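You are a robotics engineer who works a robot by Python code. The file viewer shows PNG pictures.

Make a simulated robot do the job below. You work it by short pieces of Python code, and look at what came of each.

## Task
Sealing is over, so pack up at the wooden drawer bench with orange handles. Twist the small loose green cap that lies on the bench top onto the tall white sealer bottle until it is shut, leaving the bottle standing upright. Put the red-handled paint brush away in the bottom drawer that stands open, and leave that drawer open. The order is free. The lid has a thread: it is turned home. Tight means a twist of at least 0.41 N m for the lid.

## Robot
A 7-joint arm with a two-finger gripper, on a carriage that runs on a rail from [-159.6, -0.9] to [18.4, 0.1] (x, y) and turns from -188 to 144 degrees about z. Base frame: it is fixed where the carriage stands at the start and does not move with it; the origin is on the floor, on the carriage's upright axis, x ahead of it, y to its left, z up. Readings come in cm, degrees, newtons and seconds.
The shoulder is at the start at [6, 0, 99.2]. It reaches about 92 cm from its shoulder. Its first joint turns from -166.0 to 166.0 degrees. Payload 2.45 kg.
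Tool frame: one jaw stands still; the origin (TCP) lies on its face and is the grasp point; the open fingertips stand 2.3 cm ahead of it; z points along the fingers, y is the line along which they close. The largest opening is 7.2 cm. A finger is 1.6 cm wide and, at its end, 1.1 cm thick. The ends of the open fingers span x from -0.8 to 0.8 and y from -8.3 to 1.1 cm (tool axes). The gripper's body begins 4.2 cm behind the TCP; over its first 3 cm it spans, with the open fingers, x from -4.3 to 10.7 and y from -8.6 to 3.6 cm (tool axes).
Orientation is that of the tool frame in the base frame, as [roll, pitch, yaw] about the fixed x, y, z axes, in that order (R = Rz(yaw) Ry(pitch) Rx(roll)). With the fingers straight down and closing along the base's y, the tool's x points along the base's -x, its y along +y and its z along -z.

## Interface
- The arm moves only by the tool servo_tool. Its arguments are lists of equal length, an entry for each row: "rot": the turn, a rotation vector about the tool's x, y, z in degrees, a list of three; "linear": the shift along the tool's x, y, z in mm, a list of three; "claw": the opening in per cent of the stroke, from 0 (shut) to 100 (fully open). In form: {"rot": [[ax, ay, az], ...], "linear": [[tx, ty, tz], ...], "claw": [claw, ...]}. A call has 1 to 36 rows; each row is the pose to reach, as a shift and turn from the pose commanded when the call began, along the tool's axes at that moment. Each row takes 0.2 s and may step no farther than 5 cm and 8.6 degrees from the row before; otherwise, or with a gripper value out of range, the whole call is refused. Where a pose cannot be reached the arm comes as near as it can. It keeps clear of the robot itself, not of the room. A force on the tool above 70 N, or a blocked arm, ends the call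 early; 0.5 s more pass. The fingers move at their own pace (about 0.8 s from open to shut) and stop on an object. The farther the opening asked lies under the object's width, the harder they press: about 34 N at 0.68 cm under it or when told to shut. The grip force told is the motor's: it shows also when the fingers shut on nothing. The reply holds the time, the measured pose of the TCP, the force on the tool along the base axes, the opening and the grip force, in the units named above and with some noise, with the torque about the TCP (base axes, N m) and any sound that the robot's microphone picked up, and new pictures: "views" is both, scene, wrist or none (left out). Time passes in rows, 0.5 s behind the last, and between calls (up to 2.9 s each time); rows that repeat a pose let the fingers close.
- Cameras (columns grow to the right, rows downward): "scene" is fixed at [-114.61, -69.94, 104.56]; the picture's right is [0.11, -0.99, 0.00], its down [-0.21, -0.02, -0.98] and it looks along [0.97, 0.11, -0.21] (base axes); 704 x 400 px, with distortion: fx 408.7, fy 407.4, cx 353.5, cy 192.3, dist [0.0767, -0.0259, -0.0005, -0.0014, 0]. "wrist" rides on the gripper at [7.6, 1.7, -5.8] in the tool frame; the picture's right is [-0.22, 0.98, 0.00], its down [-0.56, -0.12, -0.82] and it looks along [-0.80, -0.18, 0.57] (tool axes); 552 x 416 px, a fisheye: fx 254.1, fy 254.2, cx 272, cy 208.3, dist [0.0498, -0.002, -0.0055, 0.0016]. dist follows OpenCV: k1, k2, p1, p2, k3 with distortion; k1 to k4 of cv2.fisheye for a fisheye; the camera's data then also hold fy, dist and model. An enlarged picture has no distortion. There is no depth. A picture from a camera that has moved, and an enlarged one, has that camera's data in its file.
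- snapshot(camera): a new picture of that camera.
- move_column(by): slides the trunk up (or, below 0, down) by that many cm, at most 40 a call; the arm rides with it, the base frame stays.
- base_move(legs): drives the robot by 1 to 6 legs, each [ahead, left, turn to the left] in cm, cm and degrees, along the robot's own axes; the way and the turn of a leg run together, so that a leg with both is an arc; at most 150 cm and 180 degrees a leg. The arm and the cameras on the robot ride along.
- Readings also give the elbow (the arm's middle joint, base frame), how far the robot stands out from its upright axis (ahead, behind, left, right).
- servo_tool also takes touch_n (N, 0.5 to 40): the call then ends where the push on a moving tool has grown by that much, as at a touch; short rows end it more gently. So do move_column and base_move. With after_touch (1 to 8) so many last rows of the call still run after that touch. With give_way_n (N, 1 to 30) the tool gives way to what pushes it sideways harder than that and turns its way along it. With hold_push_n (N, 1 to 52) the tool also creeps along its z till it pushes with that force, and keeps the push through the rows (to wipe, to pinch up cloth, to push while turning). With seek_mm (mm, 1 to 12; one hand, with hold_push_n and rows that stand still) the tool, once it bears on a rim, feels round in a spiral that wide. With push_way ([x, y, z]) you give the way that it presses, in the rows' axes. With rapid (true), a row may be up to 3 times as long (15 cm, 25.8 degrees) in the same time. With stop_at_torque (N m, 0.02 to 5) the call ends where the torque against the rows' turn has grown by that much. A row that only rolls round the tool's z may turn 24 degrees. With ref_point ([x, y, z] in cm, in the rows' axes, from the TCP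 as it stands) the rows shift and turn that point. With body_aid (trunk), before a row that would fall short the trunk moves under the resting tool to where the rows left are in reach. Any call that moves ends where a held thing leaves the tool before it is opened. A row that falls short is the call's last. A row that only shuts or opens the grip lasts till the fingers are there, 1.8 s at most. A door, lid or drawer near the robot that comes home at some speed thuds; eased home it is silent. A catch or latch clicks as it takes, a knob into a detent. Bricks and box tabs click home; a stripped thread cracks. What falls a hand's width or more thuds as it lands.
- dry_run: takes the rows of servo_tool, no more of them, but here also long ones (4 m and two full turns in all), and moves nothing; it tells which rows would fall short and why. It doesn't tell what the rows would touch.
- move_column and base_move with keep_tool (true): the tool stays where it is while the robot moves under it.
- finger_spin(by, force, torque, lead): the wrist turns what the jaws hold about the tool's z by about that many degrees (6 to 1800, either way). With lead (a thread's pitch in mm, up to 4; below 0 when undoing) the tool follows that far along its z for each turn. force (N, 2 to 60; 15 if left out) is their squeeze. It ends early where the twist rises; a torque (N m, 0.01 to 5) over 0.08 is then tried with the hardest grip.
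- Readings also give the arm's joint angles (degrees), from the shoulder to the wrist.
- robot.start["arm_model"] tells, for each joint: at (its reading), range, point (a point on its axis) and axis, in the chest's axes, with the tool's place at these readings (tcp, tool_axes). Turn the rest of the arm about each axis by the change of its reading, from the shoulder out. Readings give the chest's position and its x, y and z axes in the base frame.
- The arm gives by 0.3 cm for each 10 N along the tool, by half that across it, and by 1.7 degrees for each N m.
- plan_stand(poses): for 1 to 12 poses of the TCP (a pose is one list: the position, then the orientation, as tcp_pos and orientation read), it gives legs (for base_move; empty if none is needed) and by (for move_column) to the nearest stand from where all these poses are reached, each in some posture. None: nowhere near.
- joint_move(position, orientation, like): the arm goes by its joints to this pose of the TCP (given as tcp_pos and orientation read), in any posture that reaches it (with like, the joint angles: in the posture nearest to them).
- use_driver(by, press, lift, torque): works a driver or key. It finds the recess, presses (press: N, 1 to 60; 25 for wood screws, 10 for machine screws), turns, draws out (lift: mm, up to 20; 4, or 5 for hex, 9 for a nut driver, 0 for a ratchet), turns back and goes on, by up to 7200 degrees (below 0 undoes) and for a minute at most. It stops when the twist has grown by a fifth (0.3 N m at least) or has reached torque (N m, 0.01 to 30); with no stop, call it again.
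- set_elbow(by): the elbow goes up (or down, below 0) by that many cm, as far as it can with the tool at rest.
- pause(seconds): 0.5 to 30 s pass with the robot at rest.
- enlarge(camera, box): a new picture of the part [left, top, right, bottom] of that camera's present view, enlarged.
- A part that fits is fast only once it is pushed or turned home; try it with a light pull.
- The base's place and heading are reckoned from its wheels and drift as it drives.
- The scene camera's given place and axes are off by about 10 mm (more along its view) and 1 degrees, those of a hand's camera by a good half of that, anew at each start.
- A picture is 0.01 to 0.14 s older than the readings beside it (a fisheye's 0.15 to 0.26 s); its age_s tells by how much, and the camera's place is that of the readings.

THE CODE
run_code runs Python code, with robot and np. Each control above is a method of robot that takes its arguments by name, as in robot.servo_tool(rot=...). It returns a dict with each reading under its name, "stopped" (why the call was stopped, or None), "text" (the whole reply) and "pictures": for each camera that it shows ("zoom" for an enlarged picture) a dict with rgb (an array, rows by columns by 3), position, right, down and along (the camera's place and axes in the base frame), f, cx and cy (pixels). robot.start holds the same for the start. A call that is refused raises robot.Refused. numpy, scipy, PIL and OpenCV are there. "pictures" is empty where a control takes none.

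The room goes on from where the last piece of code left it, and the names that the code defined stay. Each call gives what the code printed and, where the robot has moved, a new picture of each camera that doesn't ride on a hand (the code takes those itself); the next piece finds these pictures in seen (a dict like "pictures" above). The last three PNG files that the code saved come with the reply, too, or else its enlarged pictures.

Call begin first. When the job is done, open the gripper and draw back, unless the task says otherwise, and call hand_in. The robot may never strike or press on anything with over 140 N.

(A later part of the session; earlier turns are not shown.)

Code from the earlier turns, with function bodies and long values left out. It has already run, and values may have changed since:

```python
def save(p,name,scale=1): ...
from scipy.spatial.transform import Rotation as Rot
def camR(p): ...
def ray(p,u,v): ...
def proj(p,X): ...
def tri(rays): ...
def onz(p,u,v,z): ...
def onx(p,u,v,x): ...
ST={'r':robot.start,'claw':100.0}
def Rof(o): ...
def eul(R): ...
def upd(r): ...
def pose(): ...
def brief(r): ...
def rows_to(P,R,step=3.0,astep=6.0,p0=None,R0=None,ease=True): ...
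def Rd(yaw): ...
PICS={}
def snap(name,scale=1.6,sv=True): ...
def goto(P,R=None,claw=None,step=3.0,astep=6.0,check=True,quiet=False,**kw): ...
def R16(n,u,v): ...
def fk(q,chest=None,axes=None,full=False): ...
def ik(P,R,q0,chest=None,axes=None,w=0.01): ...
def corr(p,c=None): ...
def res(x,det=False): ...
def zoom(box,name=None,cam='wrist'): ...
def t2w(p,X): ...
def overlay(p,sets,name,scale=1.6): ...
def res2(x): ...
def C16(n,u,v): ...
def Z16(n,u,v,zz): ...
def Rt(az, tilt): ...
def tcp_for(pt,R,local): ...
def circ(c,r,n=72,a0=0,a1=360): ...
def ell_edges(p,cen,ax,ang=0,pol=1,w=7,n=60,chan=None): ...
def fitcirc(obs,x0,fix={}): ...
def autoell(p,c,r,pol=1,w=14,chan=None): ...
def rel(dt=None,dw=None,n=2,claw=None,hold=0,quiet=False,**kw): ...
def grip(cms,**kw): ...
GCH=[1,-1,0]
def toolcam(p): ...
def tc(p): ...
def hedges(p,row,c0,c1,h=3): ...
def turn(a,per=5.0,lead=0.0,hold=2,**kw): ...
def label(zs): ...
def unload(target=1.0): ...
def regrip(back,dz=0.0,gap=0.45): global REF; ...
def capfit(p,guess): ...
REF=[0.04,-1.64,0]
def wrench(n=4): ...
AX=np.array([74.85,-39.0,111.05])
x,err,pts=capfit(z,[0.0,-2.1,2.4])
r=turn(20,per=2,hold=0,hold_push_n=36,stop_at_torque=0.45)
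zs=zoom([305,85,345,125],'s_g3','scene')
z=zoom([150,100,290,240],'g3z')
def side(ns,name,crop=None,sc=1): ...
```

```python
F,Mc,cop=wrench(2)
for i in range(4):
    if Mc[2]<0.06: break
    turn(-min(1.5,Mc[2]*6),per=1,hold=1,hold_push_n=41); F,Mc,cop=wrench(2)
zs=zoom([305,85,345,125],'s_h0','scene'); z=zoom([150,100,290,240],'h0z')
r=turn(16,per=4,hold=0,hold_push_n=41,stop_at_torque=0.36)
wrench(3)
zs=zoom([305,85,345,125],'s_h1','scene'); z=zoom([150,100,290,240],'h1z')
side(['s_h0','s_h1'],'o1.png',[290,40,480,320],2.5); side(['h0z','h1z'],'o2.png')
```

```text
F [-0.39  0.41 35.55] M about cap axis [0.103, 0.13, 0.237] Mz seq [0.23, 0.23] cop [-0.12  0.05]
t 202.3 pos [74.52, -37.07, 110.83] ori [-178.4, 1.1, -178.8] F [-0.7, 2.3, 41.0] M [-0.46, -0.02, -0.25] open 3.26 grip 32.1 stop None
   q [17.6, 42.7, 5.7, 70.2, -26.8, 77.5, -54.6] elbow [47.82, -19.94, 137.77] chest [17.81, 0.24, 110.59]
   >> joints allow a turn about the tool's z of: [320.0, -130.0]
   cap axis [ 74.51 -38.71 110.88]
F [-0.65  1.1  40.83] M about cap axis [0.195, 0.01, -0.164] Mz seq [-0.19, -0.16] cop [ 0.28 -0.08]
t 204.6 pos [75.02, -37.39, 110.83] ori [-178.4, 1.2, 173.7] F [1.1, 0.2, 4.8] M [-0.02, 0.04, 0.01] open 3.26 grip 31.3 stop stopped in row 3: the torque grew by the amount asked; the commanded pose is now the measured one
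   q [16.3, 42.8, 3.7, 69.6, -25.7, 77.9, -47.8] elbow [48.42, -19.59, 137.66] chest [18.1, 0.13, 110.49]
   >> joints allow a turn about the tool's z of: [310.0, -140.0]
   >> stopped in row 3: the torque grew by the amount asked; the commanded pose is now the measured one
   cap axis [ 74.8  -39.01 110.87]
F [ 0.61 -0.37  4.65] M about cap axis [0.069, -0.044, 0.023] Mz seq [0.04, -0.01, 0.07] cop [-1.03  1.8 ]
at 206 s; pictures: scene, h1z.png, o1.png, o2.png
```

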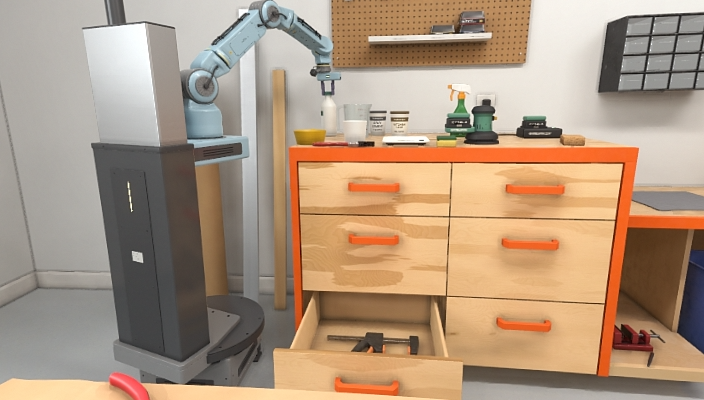

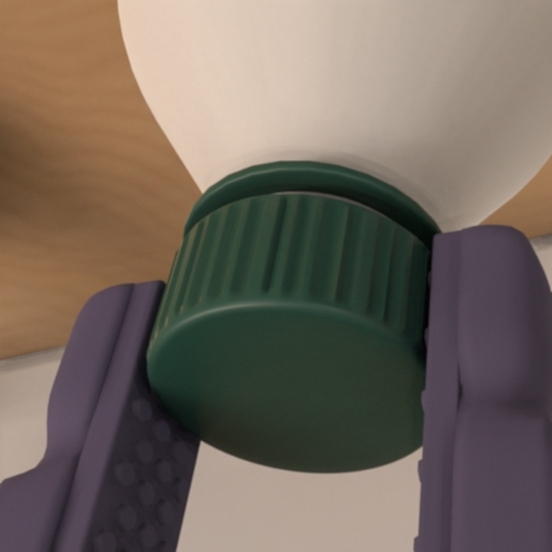

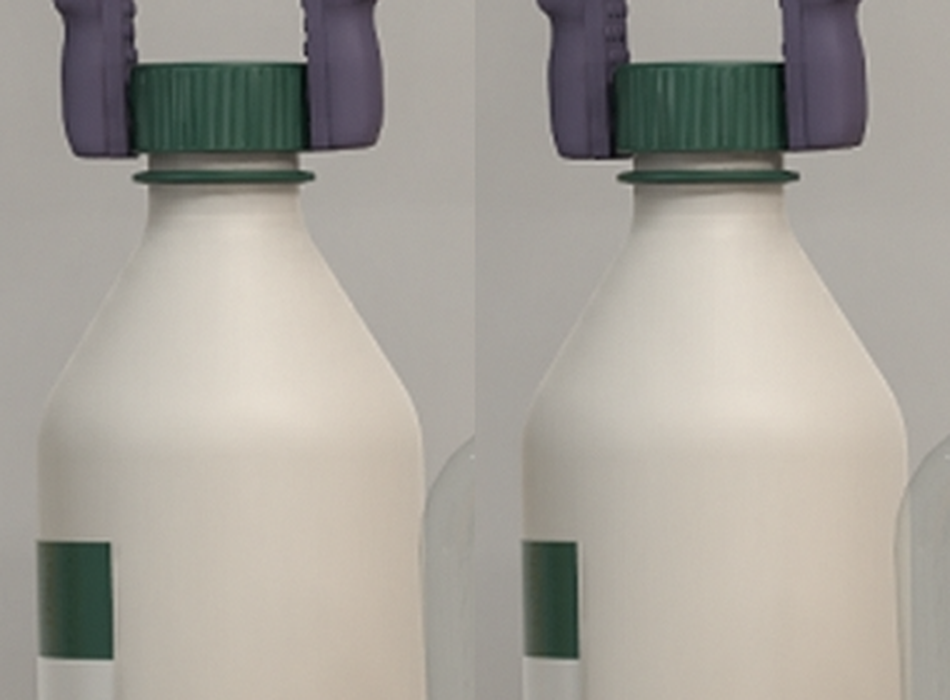

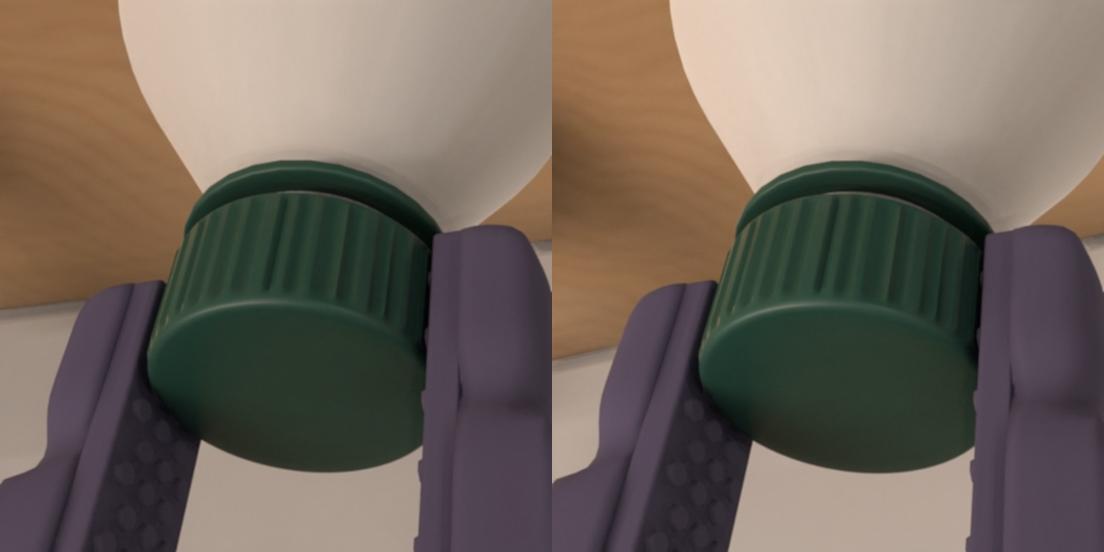

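```python
def upright(extra=None,n=4,**kw):
    P,R=pose(); yaw=np.degrees(np.arctan2(R[1,0],R[0,0])); Rt_=Rd(yaw)
    rv=Rot.from_matrix(R.T@Rt_).as_rotvec(degrees=True); rv[2]=0
    if extra is not None: rv=rv+np.array(extra)
    s=np.r_[np.arange(1,n+1)/n,1,1]
    r=upd(robot.servo_tool(rot=[list(map(float,rv*t)) for t in s],linear=[[0,0,0]]*len(s),claw=[ST['claw']]*len(s),ref_point=[REF[0],REF[1],1.6],**kw)); brief(r); return r
upright()
r=upd(robot.servo_tool(rot=[[0,0,0]]*10,linear=[[0,0,0]]*10,claw=[0]*10,hold_push_n=40)); brief(r)
upright(hold_push_n=40)
F,Mc,cop=wrench(4)
```

```text
t 207.4 pos [75.0, -37.43, 110.77] ori [-179.2, 0.3, 173.6] F [0.2, -0.1, 4.1] M [-0.42, -0.16, -0.01] open 3.26 grip 31.6 stop None
   q [16.4, 43.6, 3.7, 68.0, -26.3, 80.3, -48.9] elbow [48.35, -20.14, 137.09] chest [18.09, 0.12, 110.54]
   >> mean force: [0.42, -0.66, 4.54]
   >> joints allow a turn about the tool's z of: [310.0, -140.0]
t 209.6 pos [75.03, -37.24, 110.84] ori [-178.6, 0.7, 173.7] F [0.6, 0.5, 41.3] M [-0.43, 0.13, 0.11] open 3.26 grip 31.2 stop None
   q [16.2, 43.6, 3.6, 68.3, -26.1, 79.2, -48.5] elbow [48.59, -19.88, 137.19] chest [17.78, 0.3, 110.6]
   >> mean force: [0.39, 1.06, 33.36]
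   >> joints allow a turn about the tool's z of: [310.0, -140.0]
t 211.0 pos [75.05, -37.29, 110.84] ori [-179.5, 0.2, 173.9] F [-0.6, 1.4, 40.1] M [-0.59, -0.05, 0.06] open 3.26 grip 32.0 stop None
   q [16.5, 44.3, 3.8, 67.1, -26.4, 81.2, -49.7] elbow [48.62, -20.18, 136.82] chest [17.77, 0.3, 110.6]
   >> mean force: [-0.86, 1.56, 39.4]
   >> joints allow a turn about the tool's z of: [310.0, -140.0]
F [-0.82  2.15 39.45] M about cap axis [0.012, -0.135, 0.028] Mz seq [0.02, 0.01, 0.01, 0.0] cop [ 0.71 -1.01]
at 213 s; pictures: scene
```

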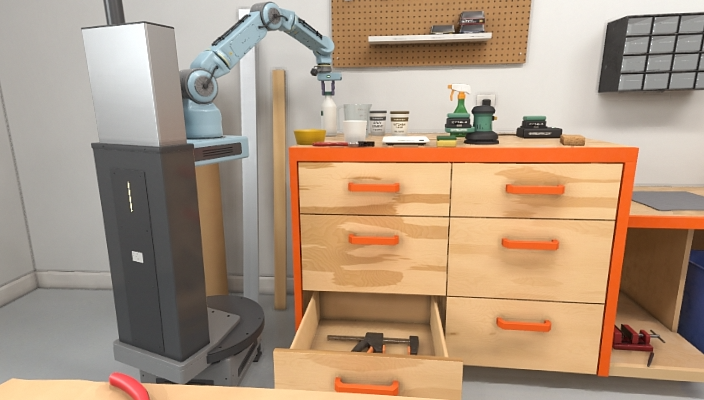

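```python
rel(dw=[-0.012,0.03,0],n=1,hold=2,hold_push_n=41,quiet=True)
F,Mc,cop=wrench(2)
zs=zoom([305,85,345,125],'s_h0','scene'); z=zoom([150,100,290,240],'h0z')
r=turn(12,per=2,hold=0,hold_push_n=41,stop_at_torque=0.42)
wrench(3)
zs=zoom([305,85,345,125],'s_h1','scene'); z=zoom([150,100,290,240],'h1z')
side(['s_h0','s_h1'],'o1.png',[290,40,480,320],2.5); side(['h0z','h1z'],'o2.png')
```

```text
F [ 0.14  0.39 41.84] M about cap axis [0.076, -0.145, 0.049] Mz seq [0.04, 0.06] cop [ 0.25 -0.01]
t 217.2 pos [75.26, -37.52, 110.77] ori [-179.8, -0.3, 162.7] F [0.0, 0.7, 39.1] M [-0.63, 0.15, 0.34] open 3.26 grip 31.6 stop None
   q [15.0, 45.0, 1.1, 65.7, -24.8, 82.5, -40.2] elbow [49.43, -19.95, 136.79] chest [17.78, 0.29, 110.6]
   >> joints allow a turn about the tool's z of: [300.0, -150.0]
   cap axis [ 74.73 -39.07 110.78]
F [ 1.04 -0.21 40.43] M about cap axis [0.095, -0.061, 0.236] Mz seq [0.33, 0.26, 0.17] cop [-0.35  0.31]
at 219 s; pictures: scene, h1z.png, o1.png, o2.png
```

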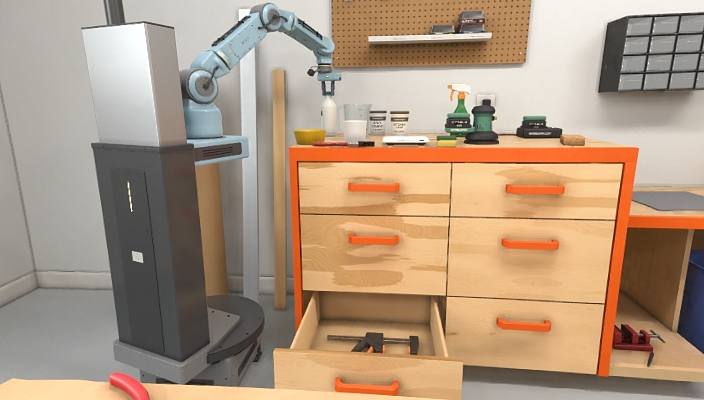

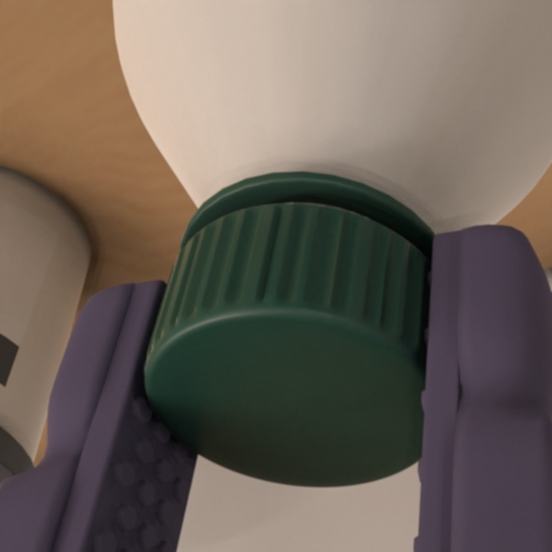

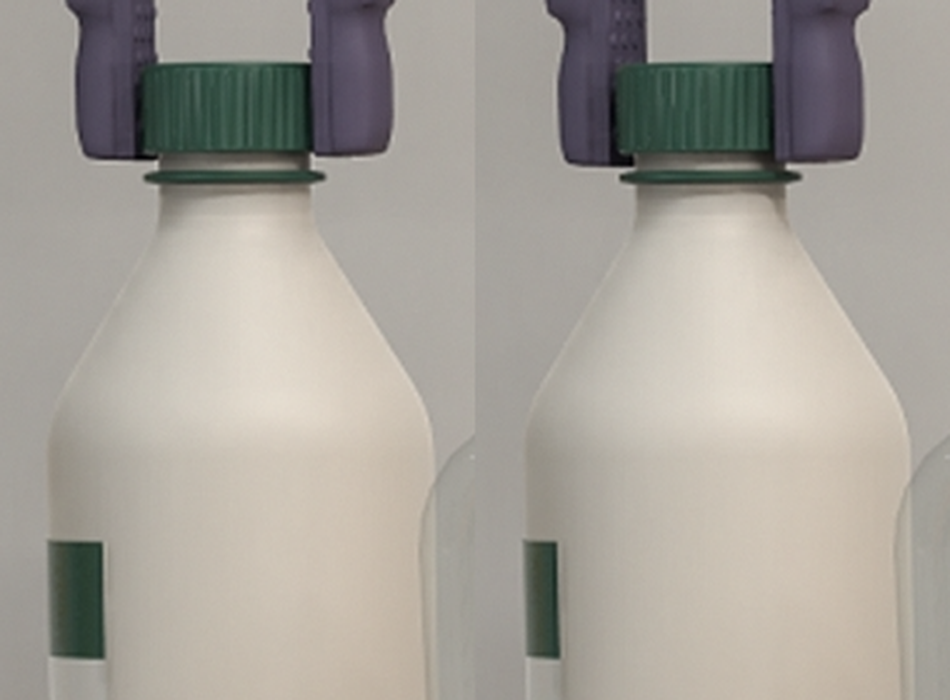

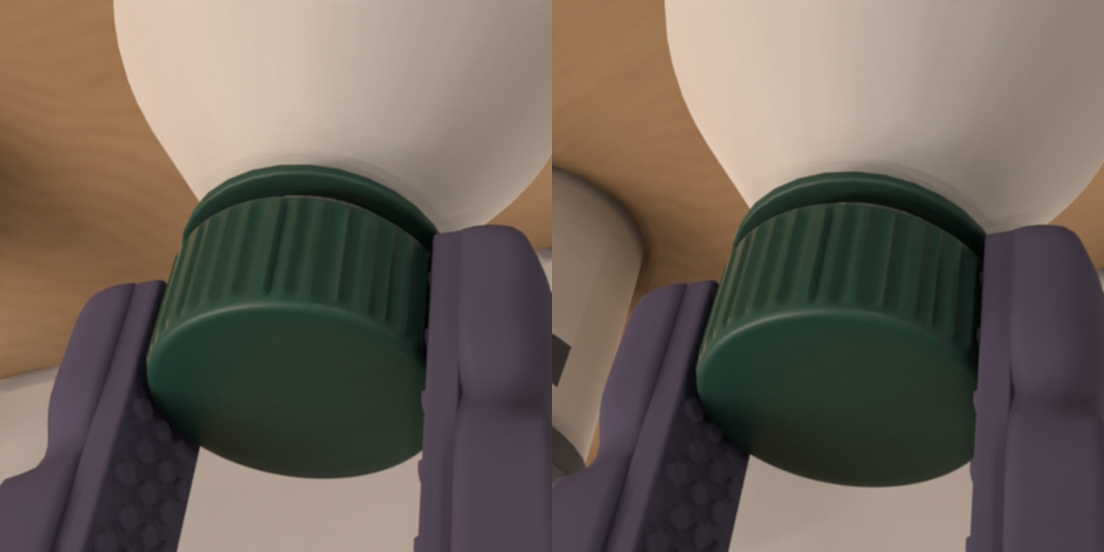

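```python
unload(); unload()
grip([3.0,3.4,3.8,4.3,4.3])
rel(dt=[0,0.45,0],n=2,hold=1,quiet=True)
rel(dw=[0,0,2.8],n=4,hold=1,quiet=True)
grip([3.5,2.8,2.3,2.3,2.3])
AX=np.array([74.85,-39.05,112.55+0.7])
goto(tcp_for(AX,Rd(189),[0,-1.15,0]),Rd(189),step=1.0,astep=5)
rel(n=1,hold=2)
z=zoom([160,80,300,220],'i1z'); zt=tc(z)
zs=zoom([308,72,348,112],'s_i1','scene')
overlay(z,[(proj(corr(zt),circ([0,-1.15,3.0],1.65)),'cyan'),(proj(corr(zt),circ([0,-1.15,4.55],1.68)),'red')],'i1z.png',1.4)
```

```text
unloaded [75.28, -37.72, 110.8] [-0.62, -1.18, 4.99] [-0.54, 0.2, -0.02]
unloaded [75.28, -37.61, 110.81] [-0.23, -1.32, 0.36] [-0.34, 0.07, 0.0]
t 230.9 pos [75.35, -37.45, 110.75] ori [178.7, -1.5, 161.7] F [-0.4, 0.7, -0.4] M [0.03, -0.01, -0.02] open 4.28 grip 0.1 stop None
   q [15.3, 45.5, 1.1, 64.4, -24.9, 85.5, -41.0] elbow [49.39, -19.97, 136.35] chest [17.95, 0.13, 110.57]
   >> mean force: [-0.11, 0.15, -0.06]
   >> joints allow a turn about the tool's z of: [300.0, -150.0]
t 234.7 pos [75.56, -37.22, 113.56] ori [178.7, -1.5, 161.7] F [0.0, -0.6, -0.9] M [-0.01, -0.01, 0.01] open 2.28 grip 0.0 stop None
   q [14.8, 44.2, 0.8, 61.9, -26.5, 90.3, -42.7] elbow [49.17, -19.55, 137.14] chest [17.95, 0.12, 110.57]
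   >> mean force: [-0.14, 0.01, -0.04]
   >> joints allow a turn about the tool's z of: [300.0, -140.0]
t 236.9 pos [74.65, -37.88, 113.24] ori [-179.7, 0.2, -170.9] F [-0.4, -0.7, 0.2] M [0.03, 0.01, -0.03] open 2.28 grip 0.1 stop None
   q [18.5, 42.8, 6.7, 65.3, -29.7, 85.4, -65.9] elbow [47.7, -20.26, 137.87] chest [17.95, 0.12, 110.57]
   >> joints allow a turn about the tool's z of: [320.0, -120.0]
t 237.6 pos [74.64, -37.89, 113.24] ori [-179.7, 0.2, -171.0] F [0.4, -0.3, -0.2] M [0.0, 0.0, -0.01] open 2.28 grip 0.1 stop None
   q [18.5, 42.8, 6.7, 65.3, -29.7, 85.4, -65.9] elbow [47.7, -20.26, 137.87] chest [17.95, 0.12, 110.57]
   >> mean force: [0.01, -0.09, 0.08]
   >> joints allow a turn about the tool's z of: [320.0, -120.0]
at 238 s; pictures: scene, s_i1.png, i1z.png
```

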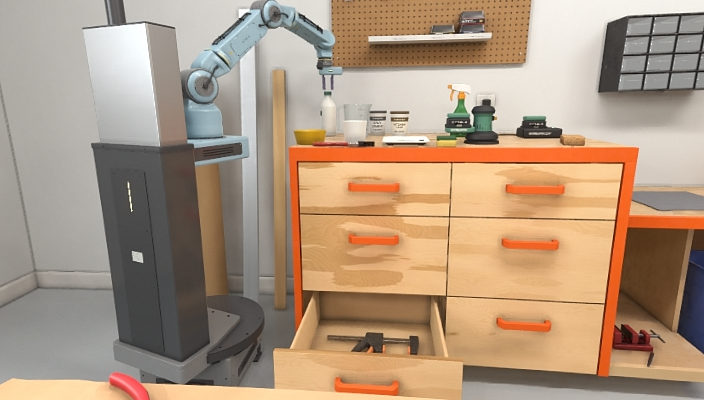

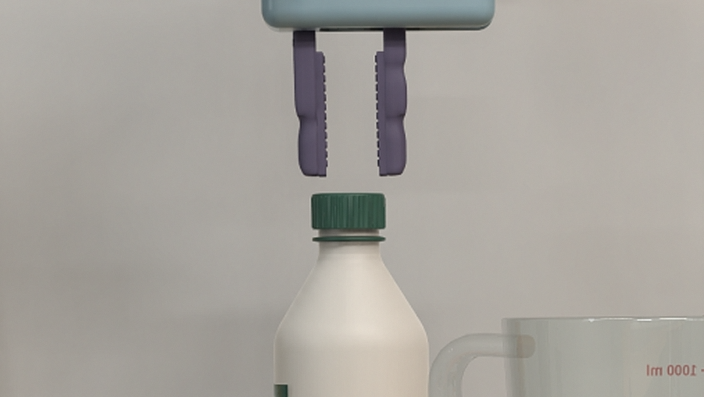

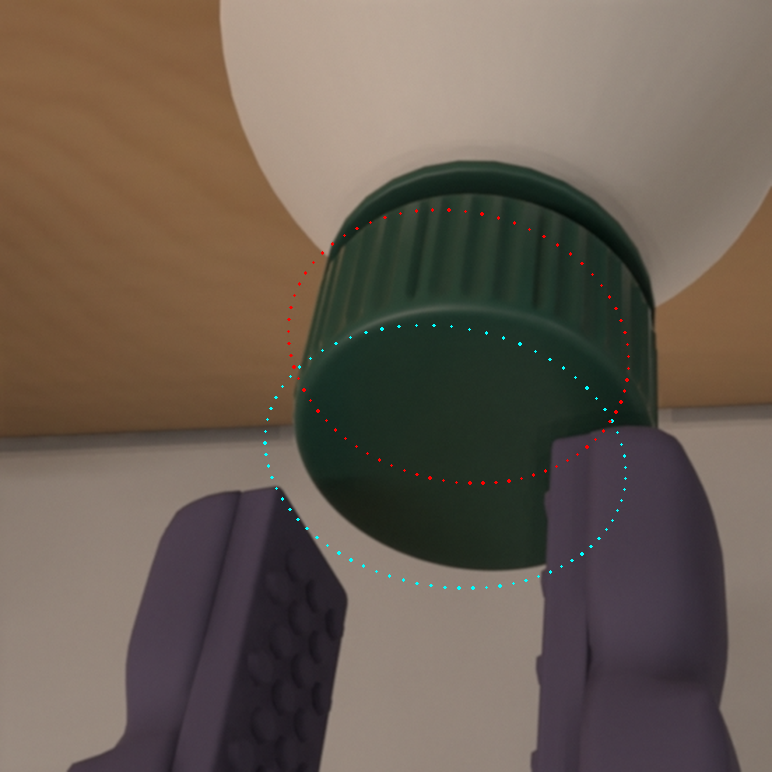

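```python
z=PICS['i1z']; zt=tc(z)
e=ell_edges(z,(474/1.4,437/1.4),(182/1.4,130/1.4),10,1,6,n=90,chan=GCH); e=e[(e[:,1]>400/1.4)&(e[:,0]<535/1.4)]
for zz in (3.1,3.2,3.3): print(fitcirc([(zt,e)],[0,-0.9,zz,1.65],{2:zz}))
xx,_=fitcirc([(zt,e)],[0,-0.9,3.2,1.65],{2:3.2})
rel(dt=[xx[0],0.25,0.55],n=3,hold=2,quiet=True)
z=zoom([160,80,300,220],'i2z'); zt=tc(z)
zs=zoom([308,72,348,112],'s_i2','scene')
overlay(z,[(proj(corr(zt),circ([0,-1.15,2.65],1.65)),'cyan')],'i2z.png',1.4)
```

```text
(array([ 0.11, -0.82,  3.1 ,  1.66]), 0.3036633888287863)
(array([ 0.02, -0.86,  3.2 ,  1.68]), 0.3036633970224679)
(array([-0.06, -0.89,  3.3 ,  1.7 ]), 0.30366340485940396)
at 239 s; pictures: scene, s_i2.png, i2z.png
```

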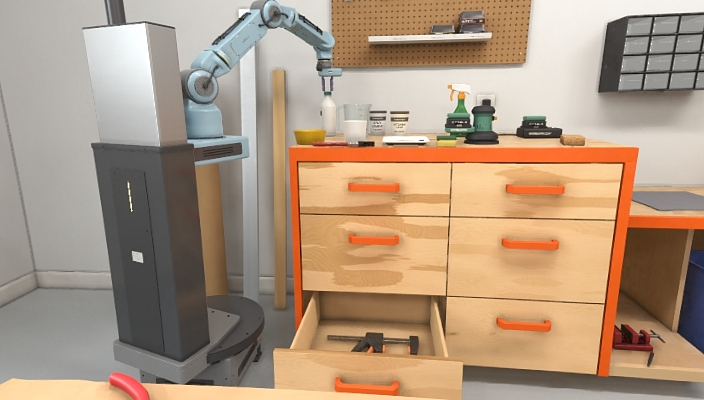

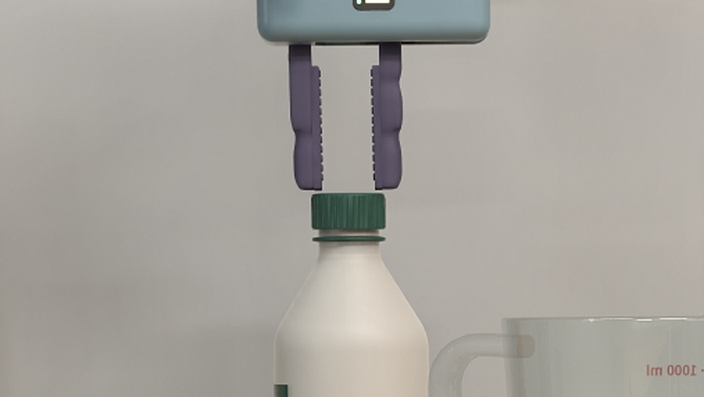

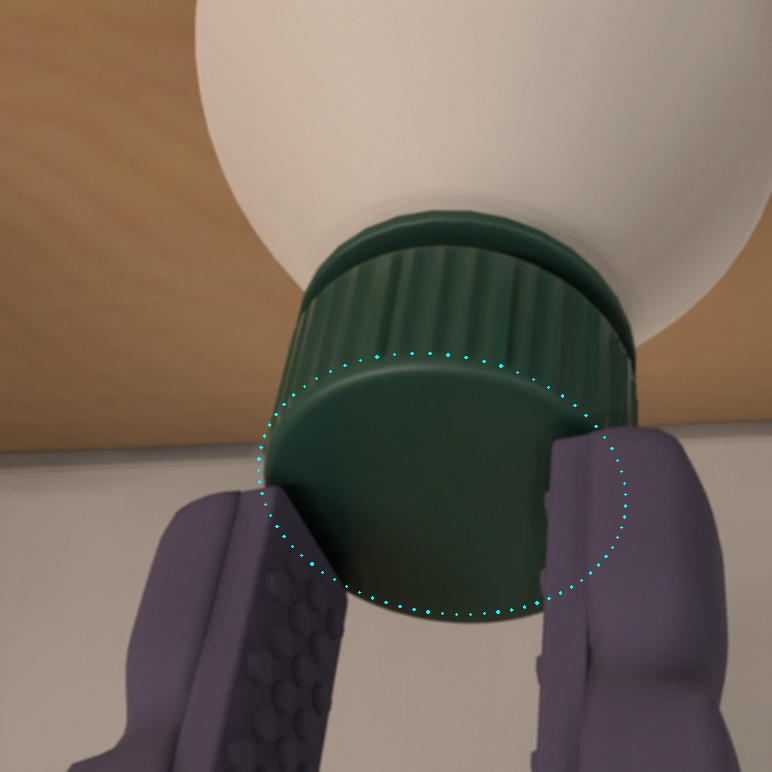

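```python
REF=[0.0,-1.15,2.3]
def wrench2(n=3,show=True):
    Fs=[];Ms=[]
    for _ in range(n):
        r=upd(robot.pause(seconds=0.5)); Fs.append(r['mean force']); Ms.append(r['moment'])
    F=np.mean(Fs,0); M=np.mean(Ms,0); P,R=pose(); rc=R@np.array(REF)/100
    Mc=M-np.cross(rc,F); h=0.2
    cop=np.array([(-h*F[0]-Mc[1]),(Mc[0]-h*F[1])])/max(F[2]+3.5,1)*100
    if show: print('F',F,'Mc',np.round(Mc,3).tolist(),'cop',cop,'ori',r['orientation'],'c',P+rc*100,'open',r['opening'])
    return F,Mc,cop
def nudge(dw,rw,n=2,hold=1,**kw):
    P,R=pose(); d=R.T@np.array(dw,float); rv=R.T@np.array(rw,float); s=np.r_[np.arange(1,n+1)/n,np.ones(hold)]
    r=upd(robot.servo_tool(rot=[list(map(float,rv*t)) for t in s],linear=[list(map(float,d*10*t)) for t in s],claw=[ST['claw']]*len(s),ref_point=REF,**kw))
    if r['stopped']: brief(r)
    return r
def balance(N,iters=4,dzmax=0.3):
    for i in range(iters):
        F,Mc,cop=wrench2(2)
        if abs(F[2]-N)<1.5 and np.hypot(*F[:2])<0.9 and np.hypot(*Mc[:2])<0.07: break
        dz=-np.clip((N-F[2])*0.028,-0.4,dzmax)
        r=nudge([np.clip(F[0]/55,-.08,.08),np.clip(F[1]/55,-.08,.08),dz],[np.clip(Mc[0]/0.55,-.6,.6),np.clip(Mc[1]/0.55,-.6,.6),np.clip(Mc[2]/0.6,-.3,.3)])
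        if r['stopped']: break
    return F,Mc,cop
for i in range(5):
    r=rel(dt=[0,0,0.12],n=1,hold=3,quiet=True); F=r['mean force']; print(r['tcp_pos'],F)
    if F[2]>2.5: break
for N in (12,21,30,40): print('N',N); balance(N,3)
wrench2()
z=zoom([160,80,300,220],'i3z')
zs=zoom([305,85,345,125],'s_i3','scene')
```

```text
[74.63, -37.66, 112.55] [-0.05, 0.23, 0.16]
[74.55, -37.59, 112.47] [0.23, -0.51, 1.09]
[74.54, -37.6, 112.46] [0.31, -0.96, 4.14]
N 12
F [ 0.26 -0.65  4.39] Mc [0.065, 0.029, -0.007] cop [-1.01  2.48] ori [-179.6, 0.1, -171.0] c [ 74.73 -38.75 110.17] open 2.28
F [ 0.55 -0.6   6.35] Mc [0.052, 0.015, -0.005] cop [-1.25  1.76] ori [-179.6, 0.2, -171.0] c [ 74.73 -38.76 110.17] open 2.28
F [ 0.43 -0.62 10.36] Mc [0.114, 0.025, -0.019] cop [-0.79  1.72] ori [-179.5, 0.2, -171.0] c [ 74.74 -38.76 110.16] open 2.28
N 21
F [ 0.22 -0.54 10.  ] Mc [0.076, 0.02, -0.041] cop [-0.47  1.36] ori [-179.8, 0.5, -170.8] c [ 74.74 -38.77 110.15] open 2.28
F [ 0.32 -0.5  17.61] Mc [0.114, 0.068, 0.002] cop [-0.63  1.01] ori [-179.6, 0.5, -170.9] c [ 74.73 -38.76 110.15] open 2.28
F [ 0.48 -0.4  17.52] Mc [0.04, 0.035, -0.02] cop [-0.62  0.56] ori [-179.7, 0.3, -170.9] c [ 74.74 -38.78 110.15] open 2.28
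N 30
F [-0.34  1.35 19.67] Mc [0.028, 0.071, -0.034] cop [-0.01 -1.05] ori [-179.8, 0.3, -170.9] c [ 74.9  -38.83 110.34] open 2.28
F [-0.21  0.56 25.2 ] Mc [0.054, 0.065, 0.081] cop [-0.08 -0.2 ] ori [-179.9, 0.5, -171.2] c [ 74.91 -38.83 110.33] open 2.28
F [ 0.31 -0.44 27.07] Mc [0.008, 0.04, 0.017] cop [-0.33  0.31] ori [-179.9, 0.5, -171.2] c [ 74.9  -38.81 110.33] open 2.28
N 40
F [ 0.47 -0.47 28.73] Mc [0.019, 0.057, 0.021] cop [-0.47  0.35] ori [-179.8, 0.5, -171.2] c [ 74.9  -38.81 110.33] open 2.28
F [ 0.51 -0.26 34.52] Mc [0.092, 0.048, 0.02] cop [-0.39  0.38] ori [-179.7, 0.0, -171.2] c [ 74.89 -38.8  110.33] open 2.28
F [ 0.99 -0.32 36.52] Mc [0.108, 0.064, 0.004] cop [-0.66  0.43] ori [-179.6, 0.1, -171.2] c [ 74.89 -38.8  110.33] open 2.28
F [-1.11  0.18 38.04] Mc [0.077, 0.053, 0.026] cop [0.41 0.1 ] ori [-179.7, -0.2, -171.2] c [ 74.91 -38.81 110.33] open 2.28
at 263 s; pictures: scene, i3z.png, s_i3.png
```

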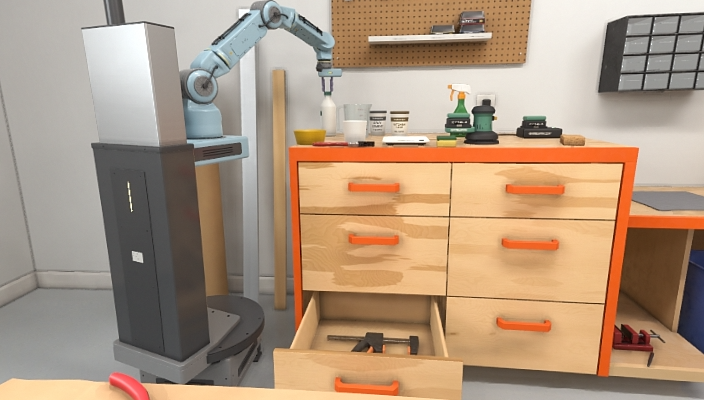

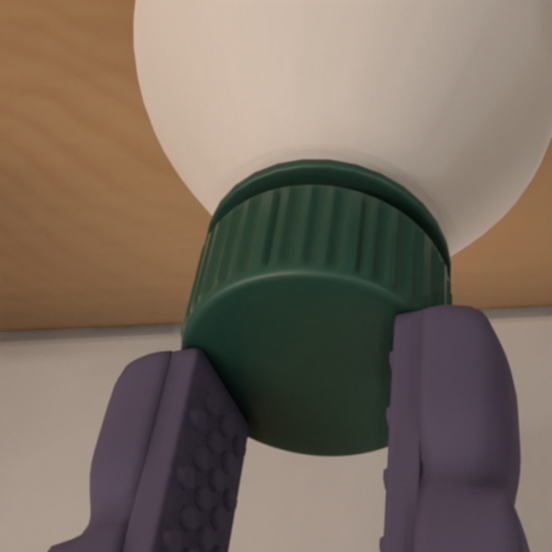

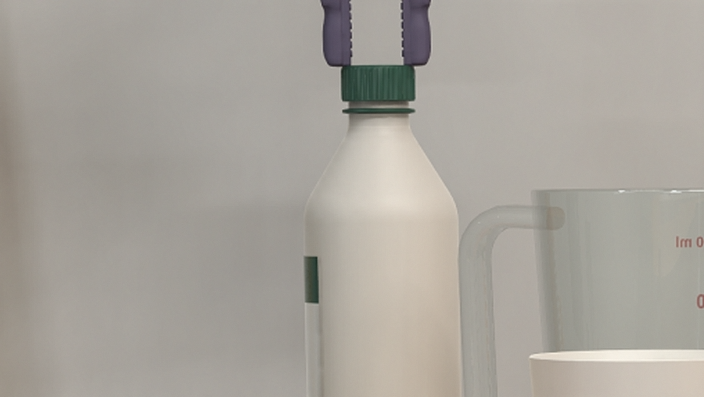

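```python
for N in (48,58): print('N',N); balance(N,4)
F,Mc,cop=wrench2()
def twist(a,per=1.0):
    n=int(np.ceil(a/per)); s=np.arange(1,n+1)/n
    r=upd(robot.servo_tool(rot=[[0,0,float(a*t)] for t in s],linear=[[0,0,0]]*n,claw=[ST['claw']]*n,ref_point=REF))
    P,R=pose(); F=np.array(r['ft_force']); Mc=np.array(r['moment'])-np.cross(R@np.array(REF)/100,F)
    extra=[l for l in r['text'].split('\n') if not l.startswith(('time','tcp_pos','orientation','ft_force','moment','opening','grip_force','joint','elbow','trunk travel','robot x','stands out','chest'))]
    print('twist',a,'yaw',r['orientation'][2],'F',F,'Mc',np.round(Mc,3).tolist(),'open',r['opening'],extra)
    return r,F,Mc
zs=zoom([305,85,345,125],'s_j0','scene'); z=zoom([160,80,300,220],'j0z')
for k in range(3):
    r,F,Mc=twist(2)
    if r['stopped'] or Mc[2]>0.52 or np.hypot(*F[:2])>4 or F[2]<48: break
wrench2(2)
zs=zoom([305,85,345,125],'s_j1','scene'); z=zoom([160,80,300,220],'j1z')
side(['s_j0','s_j1'],'o1.png',[290,40,480,320],2.5); side(['j0z','j1z'],'o2.png')
```

```text
N 48
F [-1.08  0.16 38.14] Mc [0.07, 0.05, 0.007] cop [0.4  0.09] ori [-179.7, -0.2, -171.2] c [ 74.92 -38.81 110.33] open 2.28
F [ 0.53 -0.13 43.91] Mc [0.109, 0.035, -0.001] cop [-0.3   0.28] ori [-179.6, 0.0, -171.2] c [ 74.9  -38.8  110.32] open 2.28
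F [ 0.92  0.04 45.88] Mc [0.01, 0.045, -0.011] cop [-0.46  0.  ] ori [180.0, 0.1, -171.1] c [ 74.9  -38.81 110.31] open 2.28
F [ 1.06 -1.11 45.61] Mc [0.035, 0.068, -0.0] cop [-0.57  0.53] ori [-179.9, 0.1, -171.1] c [ 74.9  -38.79 110.31] open 2.28
N 58
F [-1.36 -0.05 47.15] Mc [0.019, 0.043, 0.021] cop [0.45 0.06] ori [-179.9, 0.0, -171.1] c [ 74.92 -38.81 110.31] open 2.28
F [-1.27  0.04 53.07] Mc [0.097, 0.059, 0.009] cop [0.35 0.16] ori [-179.8, 0.0, -171.3] c [ 74.92 -38.8  110.3 ] open 2.28
F [ 0.67  0.1  56.8 ] Mc [0.115, 0.077, 0.047] cop [-0.35  0.16] ori [-179.7, 0.1, -171.3] c [ 74.89 -38.8  110.31] open 2.28
F [ 0.27  0.56 55.81] Mc [-0.003, 0.056, -0.024] cop [-0.19 -0.19] ori [180.0, -0.2, -171.1] c [ 74.9  -38.82 110.31] open 2.28
F [ 0.43  0.38 55.86] Mc [-0.003, 0.008, -0.009] cop [-0.16 -0.13] ori [180.0, -0.2, -171.1] c [ 74.9  -38.82 110.31] open 2.28
twist 2 yaw -172.2 F [ 2.8 -0.8 57.2] Mc [-0.008, 0.074, 0.379] open 2.28 []
twist 2 yaw -174.0 F [-2.   1.2 57.4] Mc [-0.001, 0.008, 0.492] open 2.28 []
twist 2 yaw -176.0 F [-0.1 -0.5 57.5] Mc [0.106, 0.01, 0.562] open 2.28 []
F [-0.15  0.43 57.98] Mc [0.091, 0.035, 0.366] cop [-0.01  0.01] ori [-179.8, -0.2, -176.3] c [ 74.66 -38.78 110.21] open 2.28
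at 282 s; pictures: scene, j1z.png, o1.png, o2.png
```

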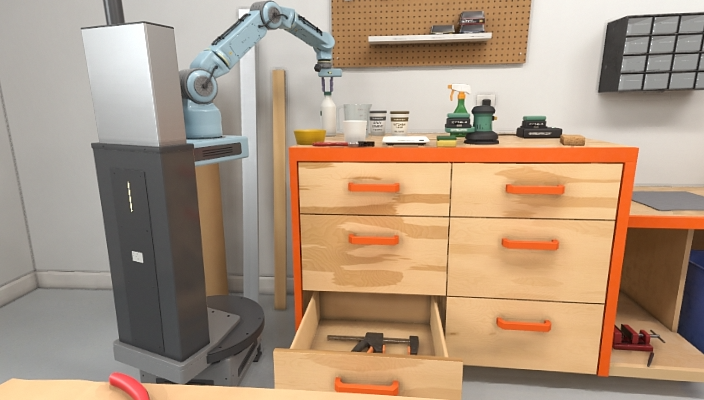

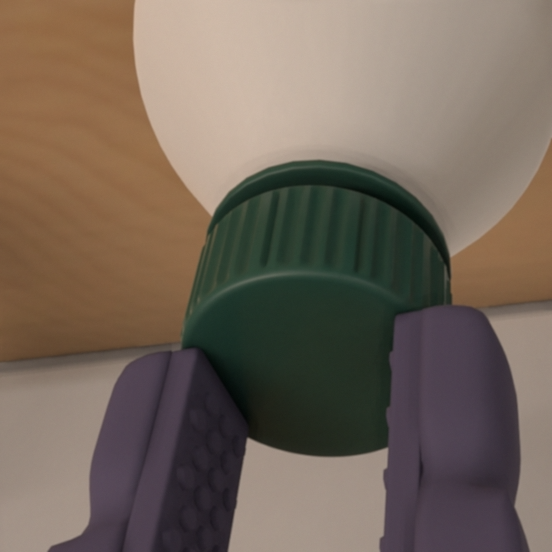

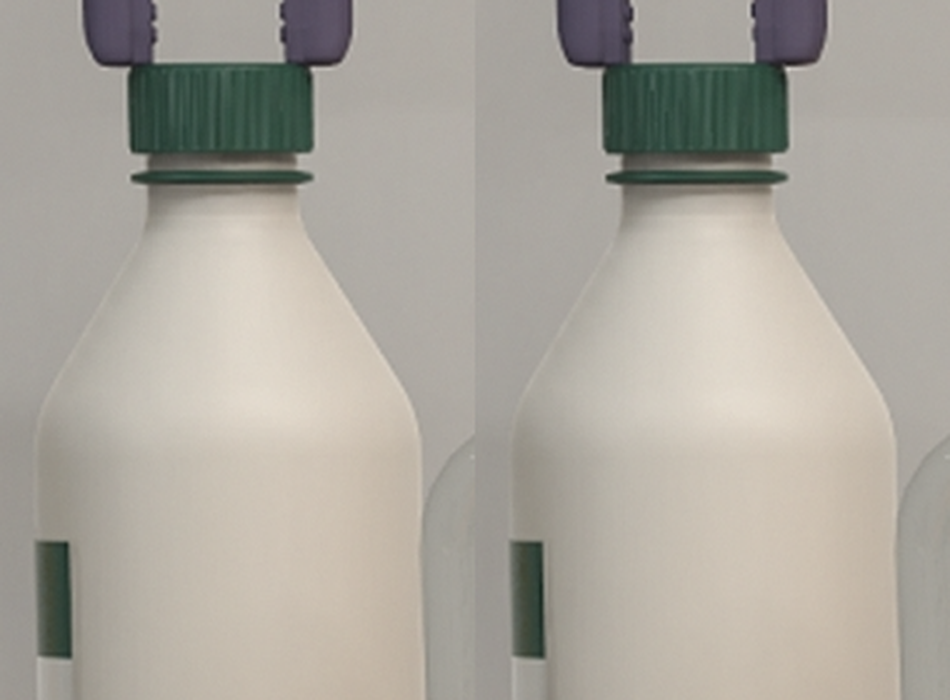

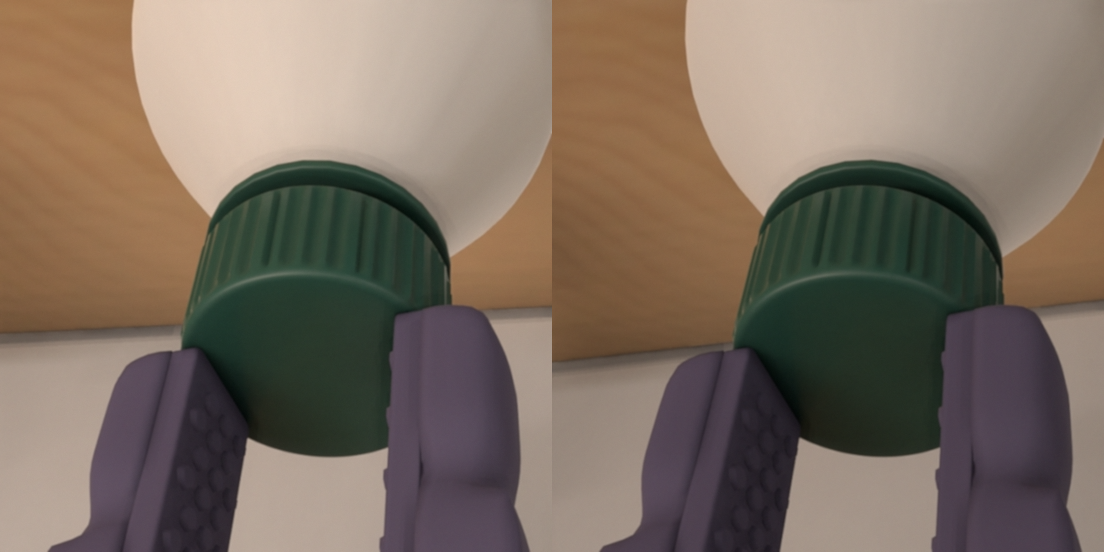

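```python
nudge([0,0,-0.1],[0.1,0,0]); wrench2(1)
for k in range(2):
    r,F,Mc=twist(2)
    if r['stopped'] or Mc[2]>0.59 or np.hypot(*F[:2])>4 or F[2]<48: break
zs=zoom([305,85,345,125],'s_j2','scene'); z=zoom([160,80,300,220],'j2z')
wrench2(2); wrench2(4)
def ease_off():
    for i in range(14):
        F,Mc,cop=wrench2(1)
        if F[2]<2: break
        r=nudge([np.clip(F[0]/70,-.06,.06),np.clip(F[1]/70,-.06,.06),min(0.3,F[2]*0.04+0.05)],[np.clip(Mc[0]/0.7,-.4,.4),np.clip(Mc[1]/0.7,-.4,.4),0])
        if r['stopped']: break
ease_off()
rel(dw=[0,0,2],n=4,hold=1)
zs=zoom([298,75,368,145],'s_j3','scene')
side(['s_j1','s_j2'],'o1.png',[290,40,480,320],2.5); side(['j1z','j2z'],'o2.png')
```

```text
F [ 0.03  0.17 60.12] Mc [0.014, 0.092, 0.26] cop [-0.15 -0.03] ori [179.9, -0.1, -176.4] c [ 74.65 -38.78 110.21] open 2.28
twist 2 yaw -177.8 F [-1.1  1.2 60.1] Mc [-0.057, 0.046, 0.532] open 2.28 []
twist 2 yaw -179.6 F [-0.6 -0.9 59.9] Mc [0.01, 0.006, 0.537] open 2.28 []
F [ 0.24 -0.07 59.38] Mc [0.014, 0.039, 0.387] cop [-0.14  0.04] ori [-180.0, -0.1, -179.9] c [ 74.61 -38.63 110.18] open 2.28
F [ 0.63  0.05 59.58] Mc [-0.016, 0.04, 0.248] cop [-0.26 -0.04] ori [-180.0, 0.0, 179.8] c [ 74.62 -38.63 110.18] open 2.28
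F [ 0.6  -0.45 59.46] Mc [0.032, 0.058, 0.213] cop [-0.28  0.19] ori [179.9, -0.1, 179.7] c [ 74.61 -38.63 110.18] open 2.28
F [-1.91  0.83 53.96] Mc [0.011, 0.004, 0.262] cop [ 0.66 -0.27] ori [180.0, -0.3, 179.5] c [ 74.73 -38.66 110.1 ] open 2.28
F [-1.18  0.82 47.98] Mc [-0.079, 0.009, 0.164] cop [ 0.44 -0.47] ori [179.9, -0.4, 179.4] c [ 74.72 -38.67 110.11] open 2.28
F [ 0.51  0.51 42.28] Mc [-0.092, -0.033, 0.114] cop [-0.15 -0.42] ori [179.6, -0.6, 179.4] c [ 74.7  -38.66 110.11] open 2.28
F [ 0.56  0.23 37.11] Mc [-0.166, -0.023, 0.074] cop [-0.22 -0.52] ori [179.5, -0.7, 179.3] c [ 74.7  -38.67 110.12] open 2.28
F [ 0.62  0.07 31.52] Mc [-0.034, -0.019, 0.003] cop [-0.3  -0.14] ori [179.6, -0.7, 179.3] c [ 74.7  -38.66 110.12] open 2.28
F [ 0.29  0.59 25.98] Mc [-0.11, -0.025, -0.013] cop [-0.11 -0.77] ori [179.5, -0.8, 179.3] c [ 74.7  -38.66 110.13] open 2.28
F [-0.09  0.   18.82] Mc [-0.109, -0.042, 0.001] cop [ 0.27 -0.49] ori [179.3, -1.0, 179.4] c [ 74.71 -38.66 110.14] open 2.28
F [-1.08  1.03 13.11] Mc [-0.168, -0.003, 0.023] cop [ 1.32 -2.25] ori [179.1, -1.1, 179.3] c [ 74.75 -38.73 110.17] open 2.28
F [0.36 0.29 9.91] Mc [-0.145, -0.097, 0.016] cop [ 0.19 -1.52] ori [179.4, -1.1, 179.3] c [ 74.74 -38.74 110.18] open 2.28
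F [-0.11  0.19  3.95] Mc [-0.07, -0.015, -0.009] cop [ 0.5  -1.45] ori [179.5, -1.2, 179.2] c [ 74.74 -38.73 110.19] open 2.28
F [0.59 0.14 2.57] Mc [-0.014, -0.008, 0.003] cop [-1.81 -0.7 ] ori [179.3, -1.3, 179.2] c [ 74.73 -38.72 110.2 ] open 2.28
F [-0.06 -0.05 -0.16] Mc [0.009, 0.009, 0.001] cop [0.1  0.58] ori [179.3, -1.2, 179.2] c [ 74.82 -38.76 110.35] open 2.28
t 303.4 pos [74.85, -37.59, 114.64] ori [179.3, -1.2, 179.2] F [0.3, 0.6, 0.1] M [-0.01, 0.0, -0.03] open 2.28 grip 0.0 stop None
   q [16.7, 43.1, 3.9, 62.2, -29.8, 90.9, -59.3] elbow [48.39, -20.15, 137.63] chest [18.1, 0.12, 110.67]
   >> joints allow a turn about the tool's z of: [310.0, -120.0]
at 303 s; pictures: scene, s_j3.png, o1.png, o2.png
```

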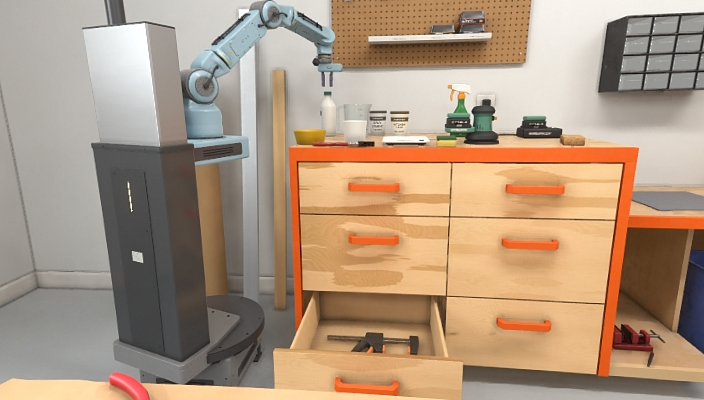

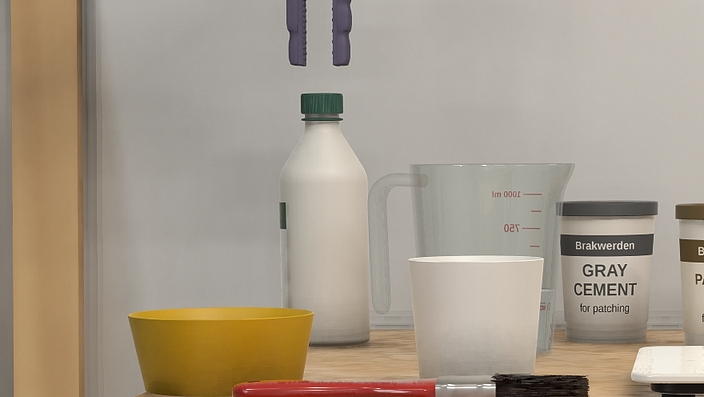

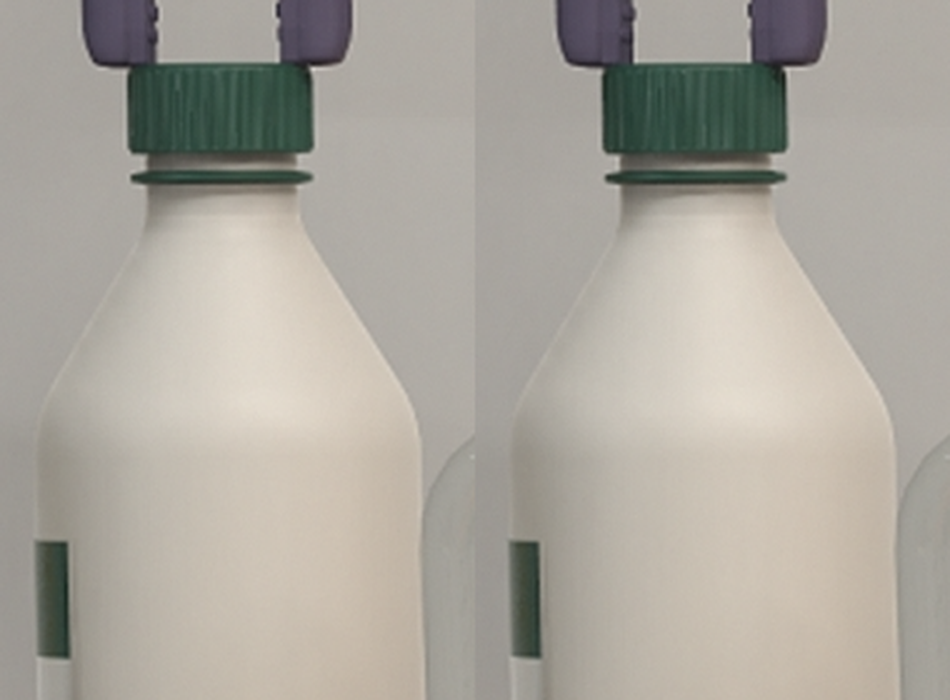

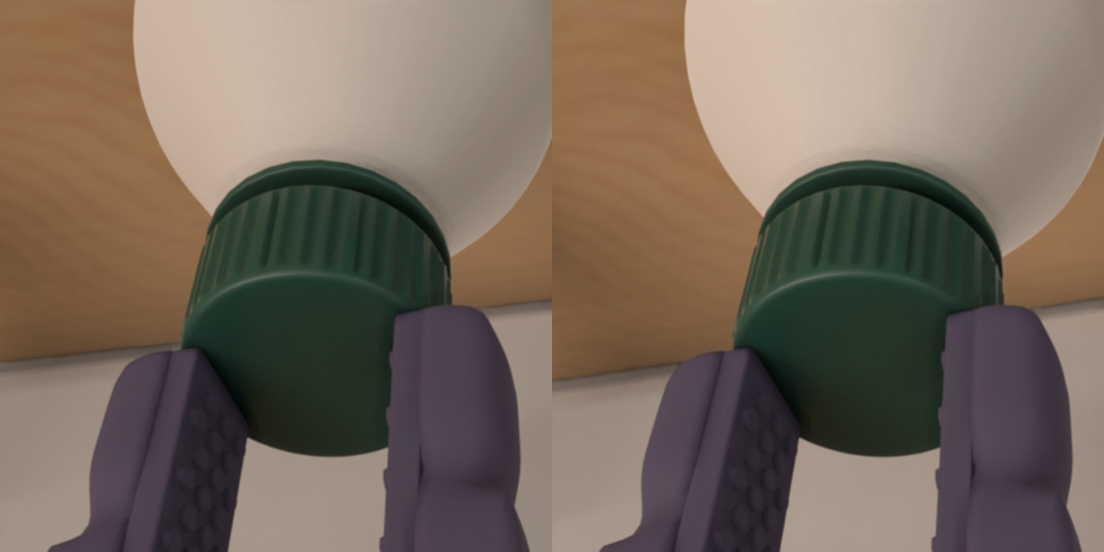

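```python
CT=np.array([74.8,-38.8,110.18])
RG1=Rt(-90,32)
rel(dw=[0,0,3],n=4,claw=100,quiet=True)
goto(tcp_for(CT,RG1,[0,-3.2,7.5]),RG1,step=2)
goto(tcp_for(CT,RG1,[0,-2.9,4.2]),RG1,step=1.2,touch_n=4)
snap('k1',sv=False); p=PICS['k1']; uv=proj(corr(p),CT); print(uv)
z=zoom([uv[0]-80,uv[1]-85,uv[0]+80,uv[1]+75],'k1z')
overlay(z,[(proj(corr(z),circ(CT-[0,0,.05],1.66)),'cyan'),(proj(corr(z),circ(CT-[0,0,1.65],1.68)),'red')],'k1z.png',1.3)
zs=zoom([298,65,368,135],'s_k1','scene')
```

```text
t 309.6 pos [77.94, -34.9, 116.59] ori [-179.9, 32.0, 90.2] F [0.3, -0.2, 0.2] M [-0.02, -0.04, 0.0] open 7.19 grip 0.0 stop None
   q [-13.6, 40.1, -30.1, 74.7, -28.4, 63.4, 50.4] elbow [51.91, -7.04, 139.54] chest [18.1, 0.11, 110.67]
   >> joints allow a turn about the tool's z of: [210.0, -240.0]
t 311.4 pos [77.9, -36.43, 113.72] ori [-179.9, 32.0, 89.8] F [0.4, 0.0, 0.5] M [-0.01, 0.03, 0.0] open 7.19 grip 0.0 stop None
   q [-11.9, 42.4, -29.6, 75.6, -26.8, 59.4, 52.0] elbow [52.81, -7.95, 138.26] chest [18.11, 0.11, 110.67]
   >> joints allow a turn about the tool's z of: [200.0, -240.0]
[208.49 150.5 ]
at 312 s; pictures: scene, k1z.png, s_k1.png
```

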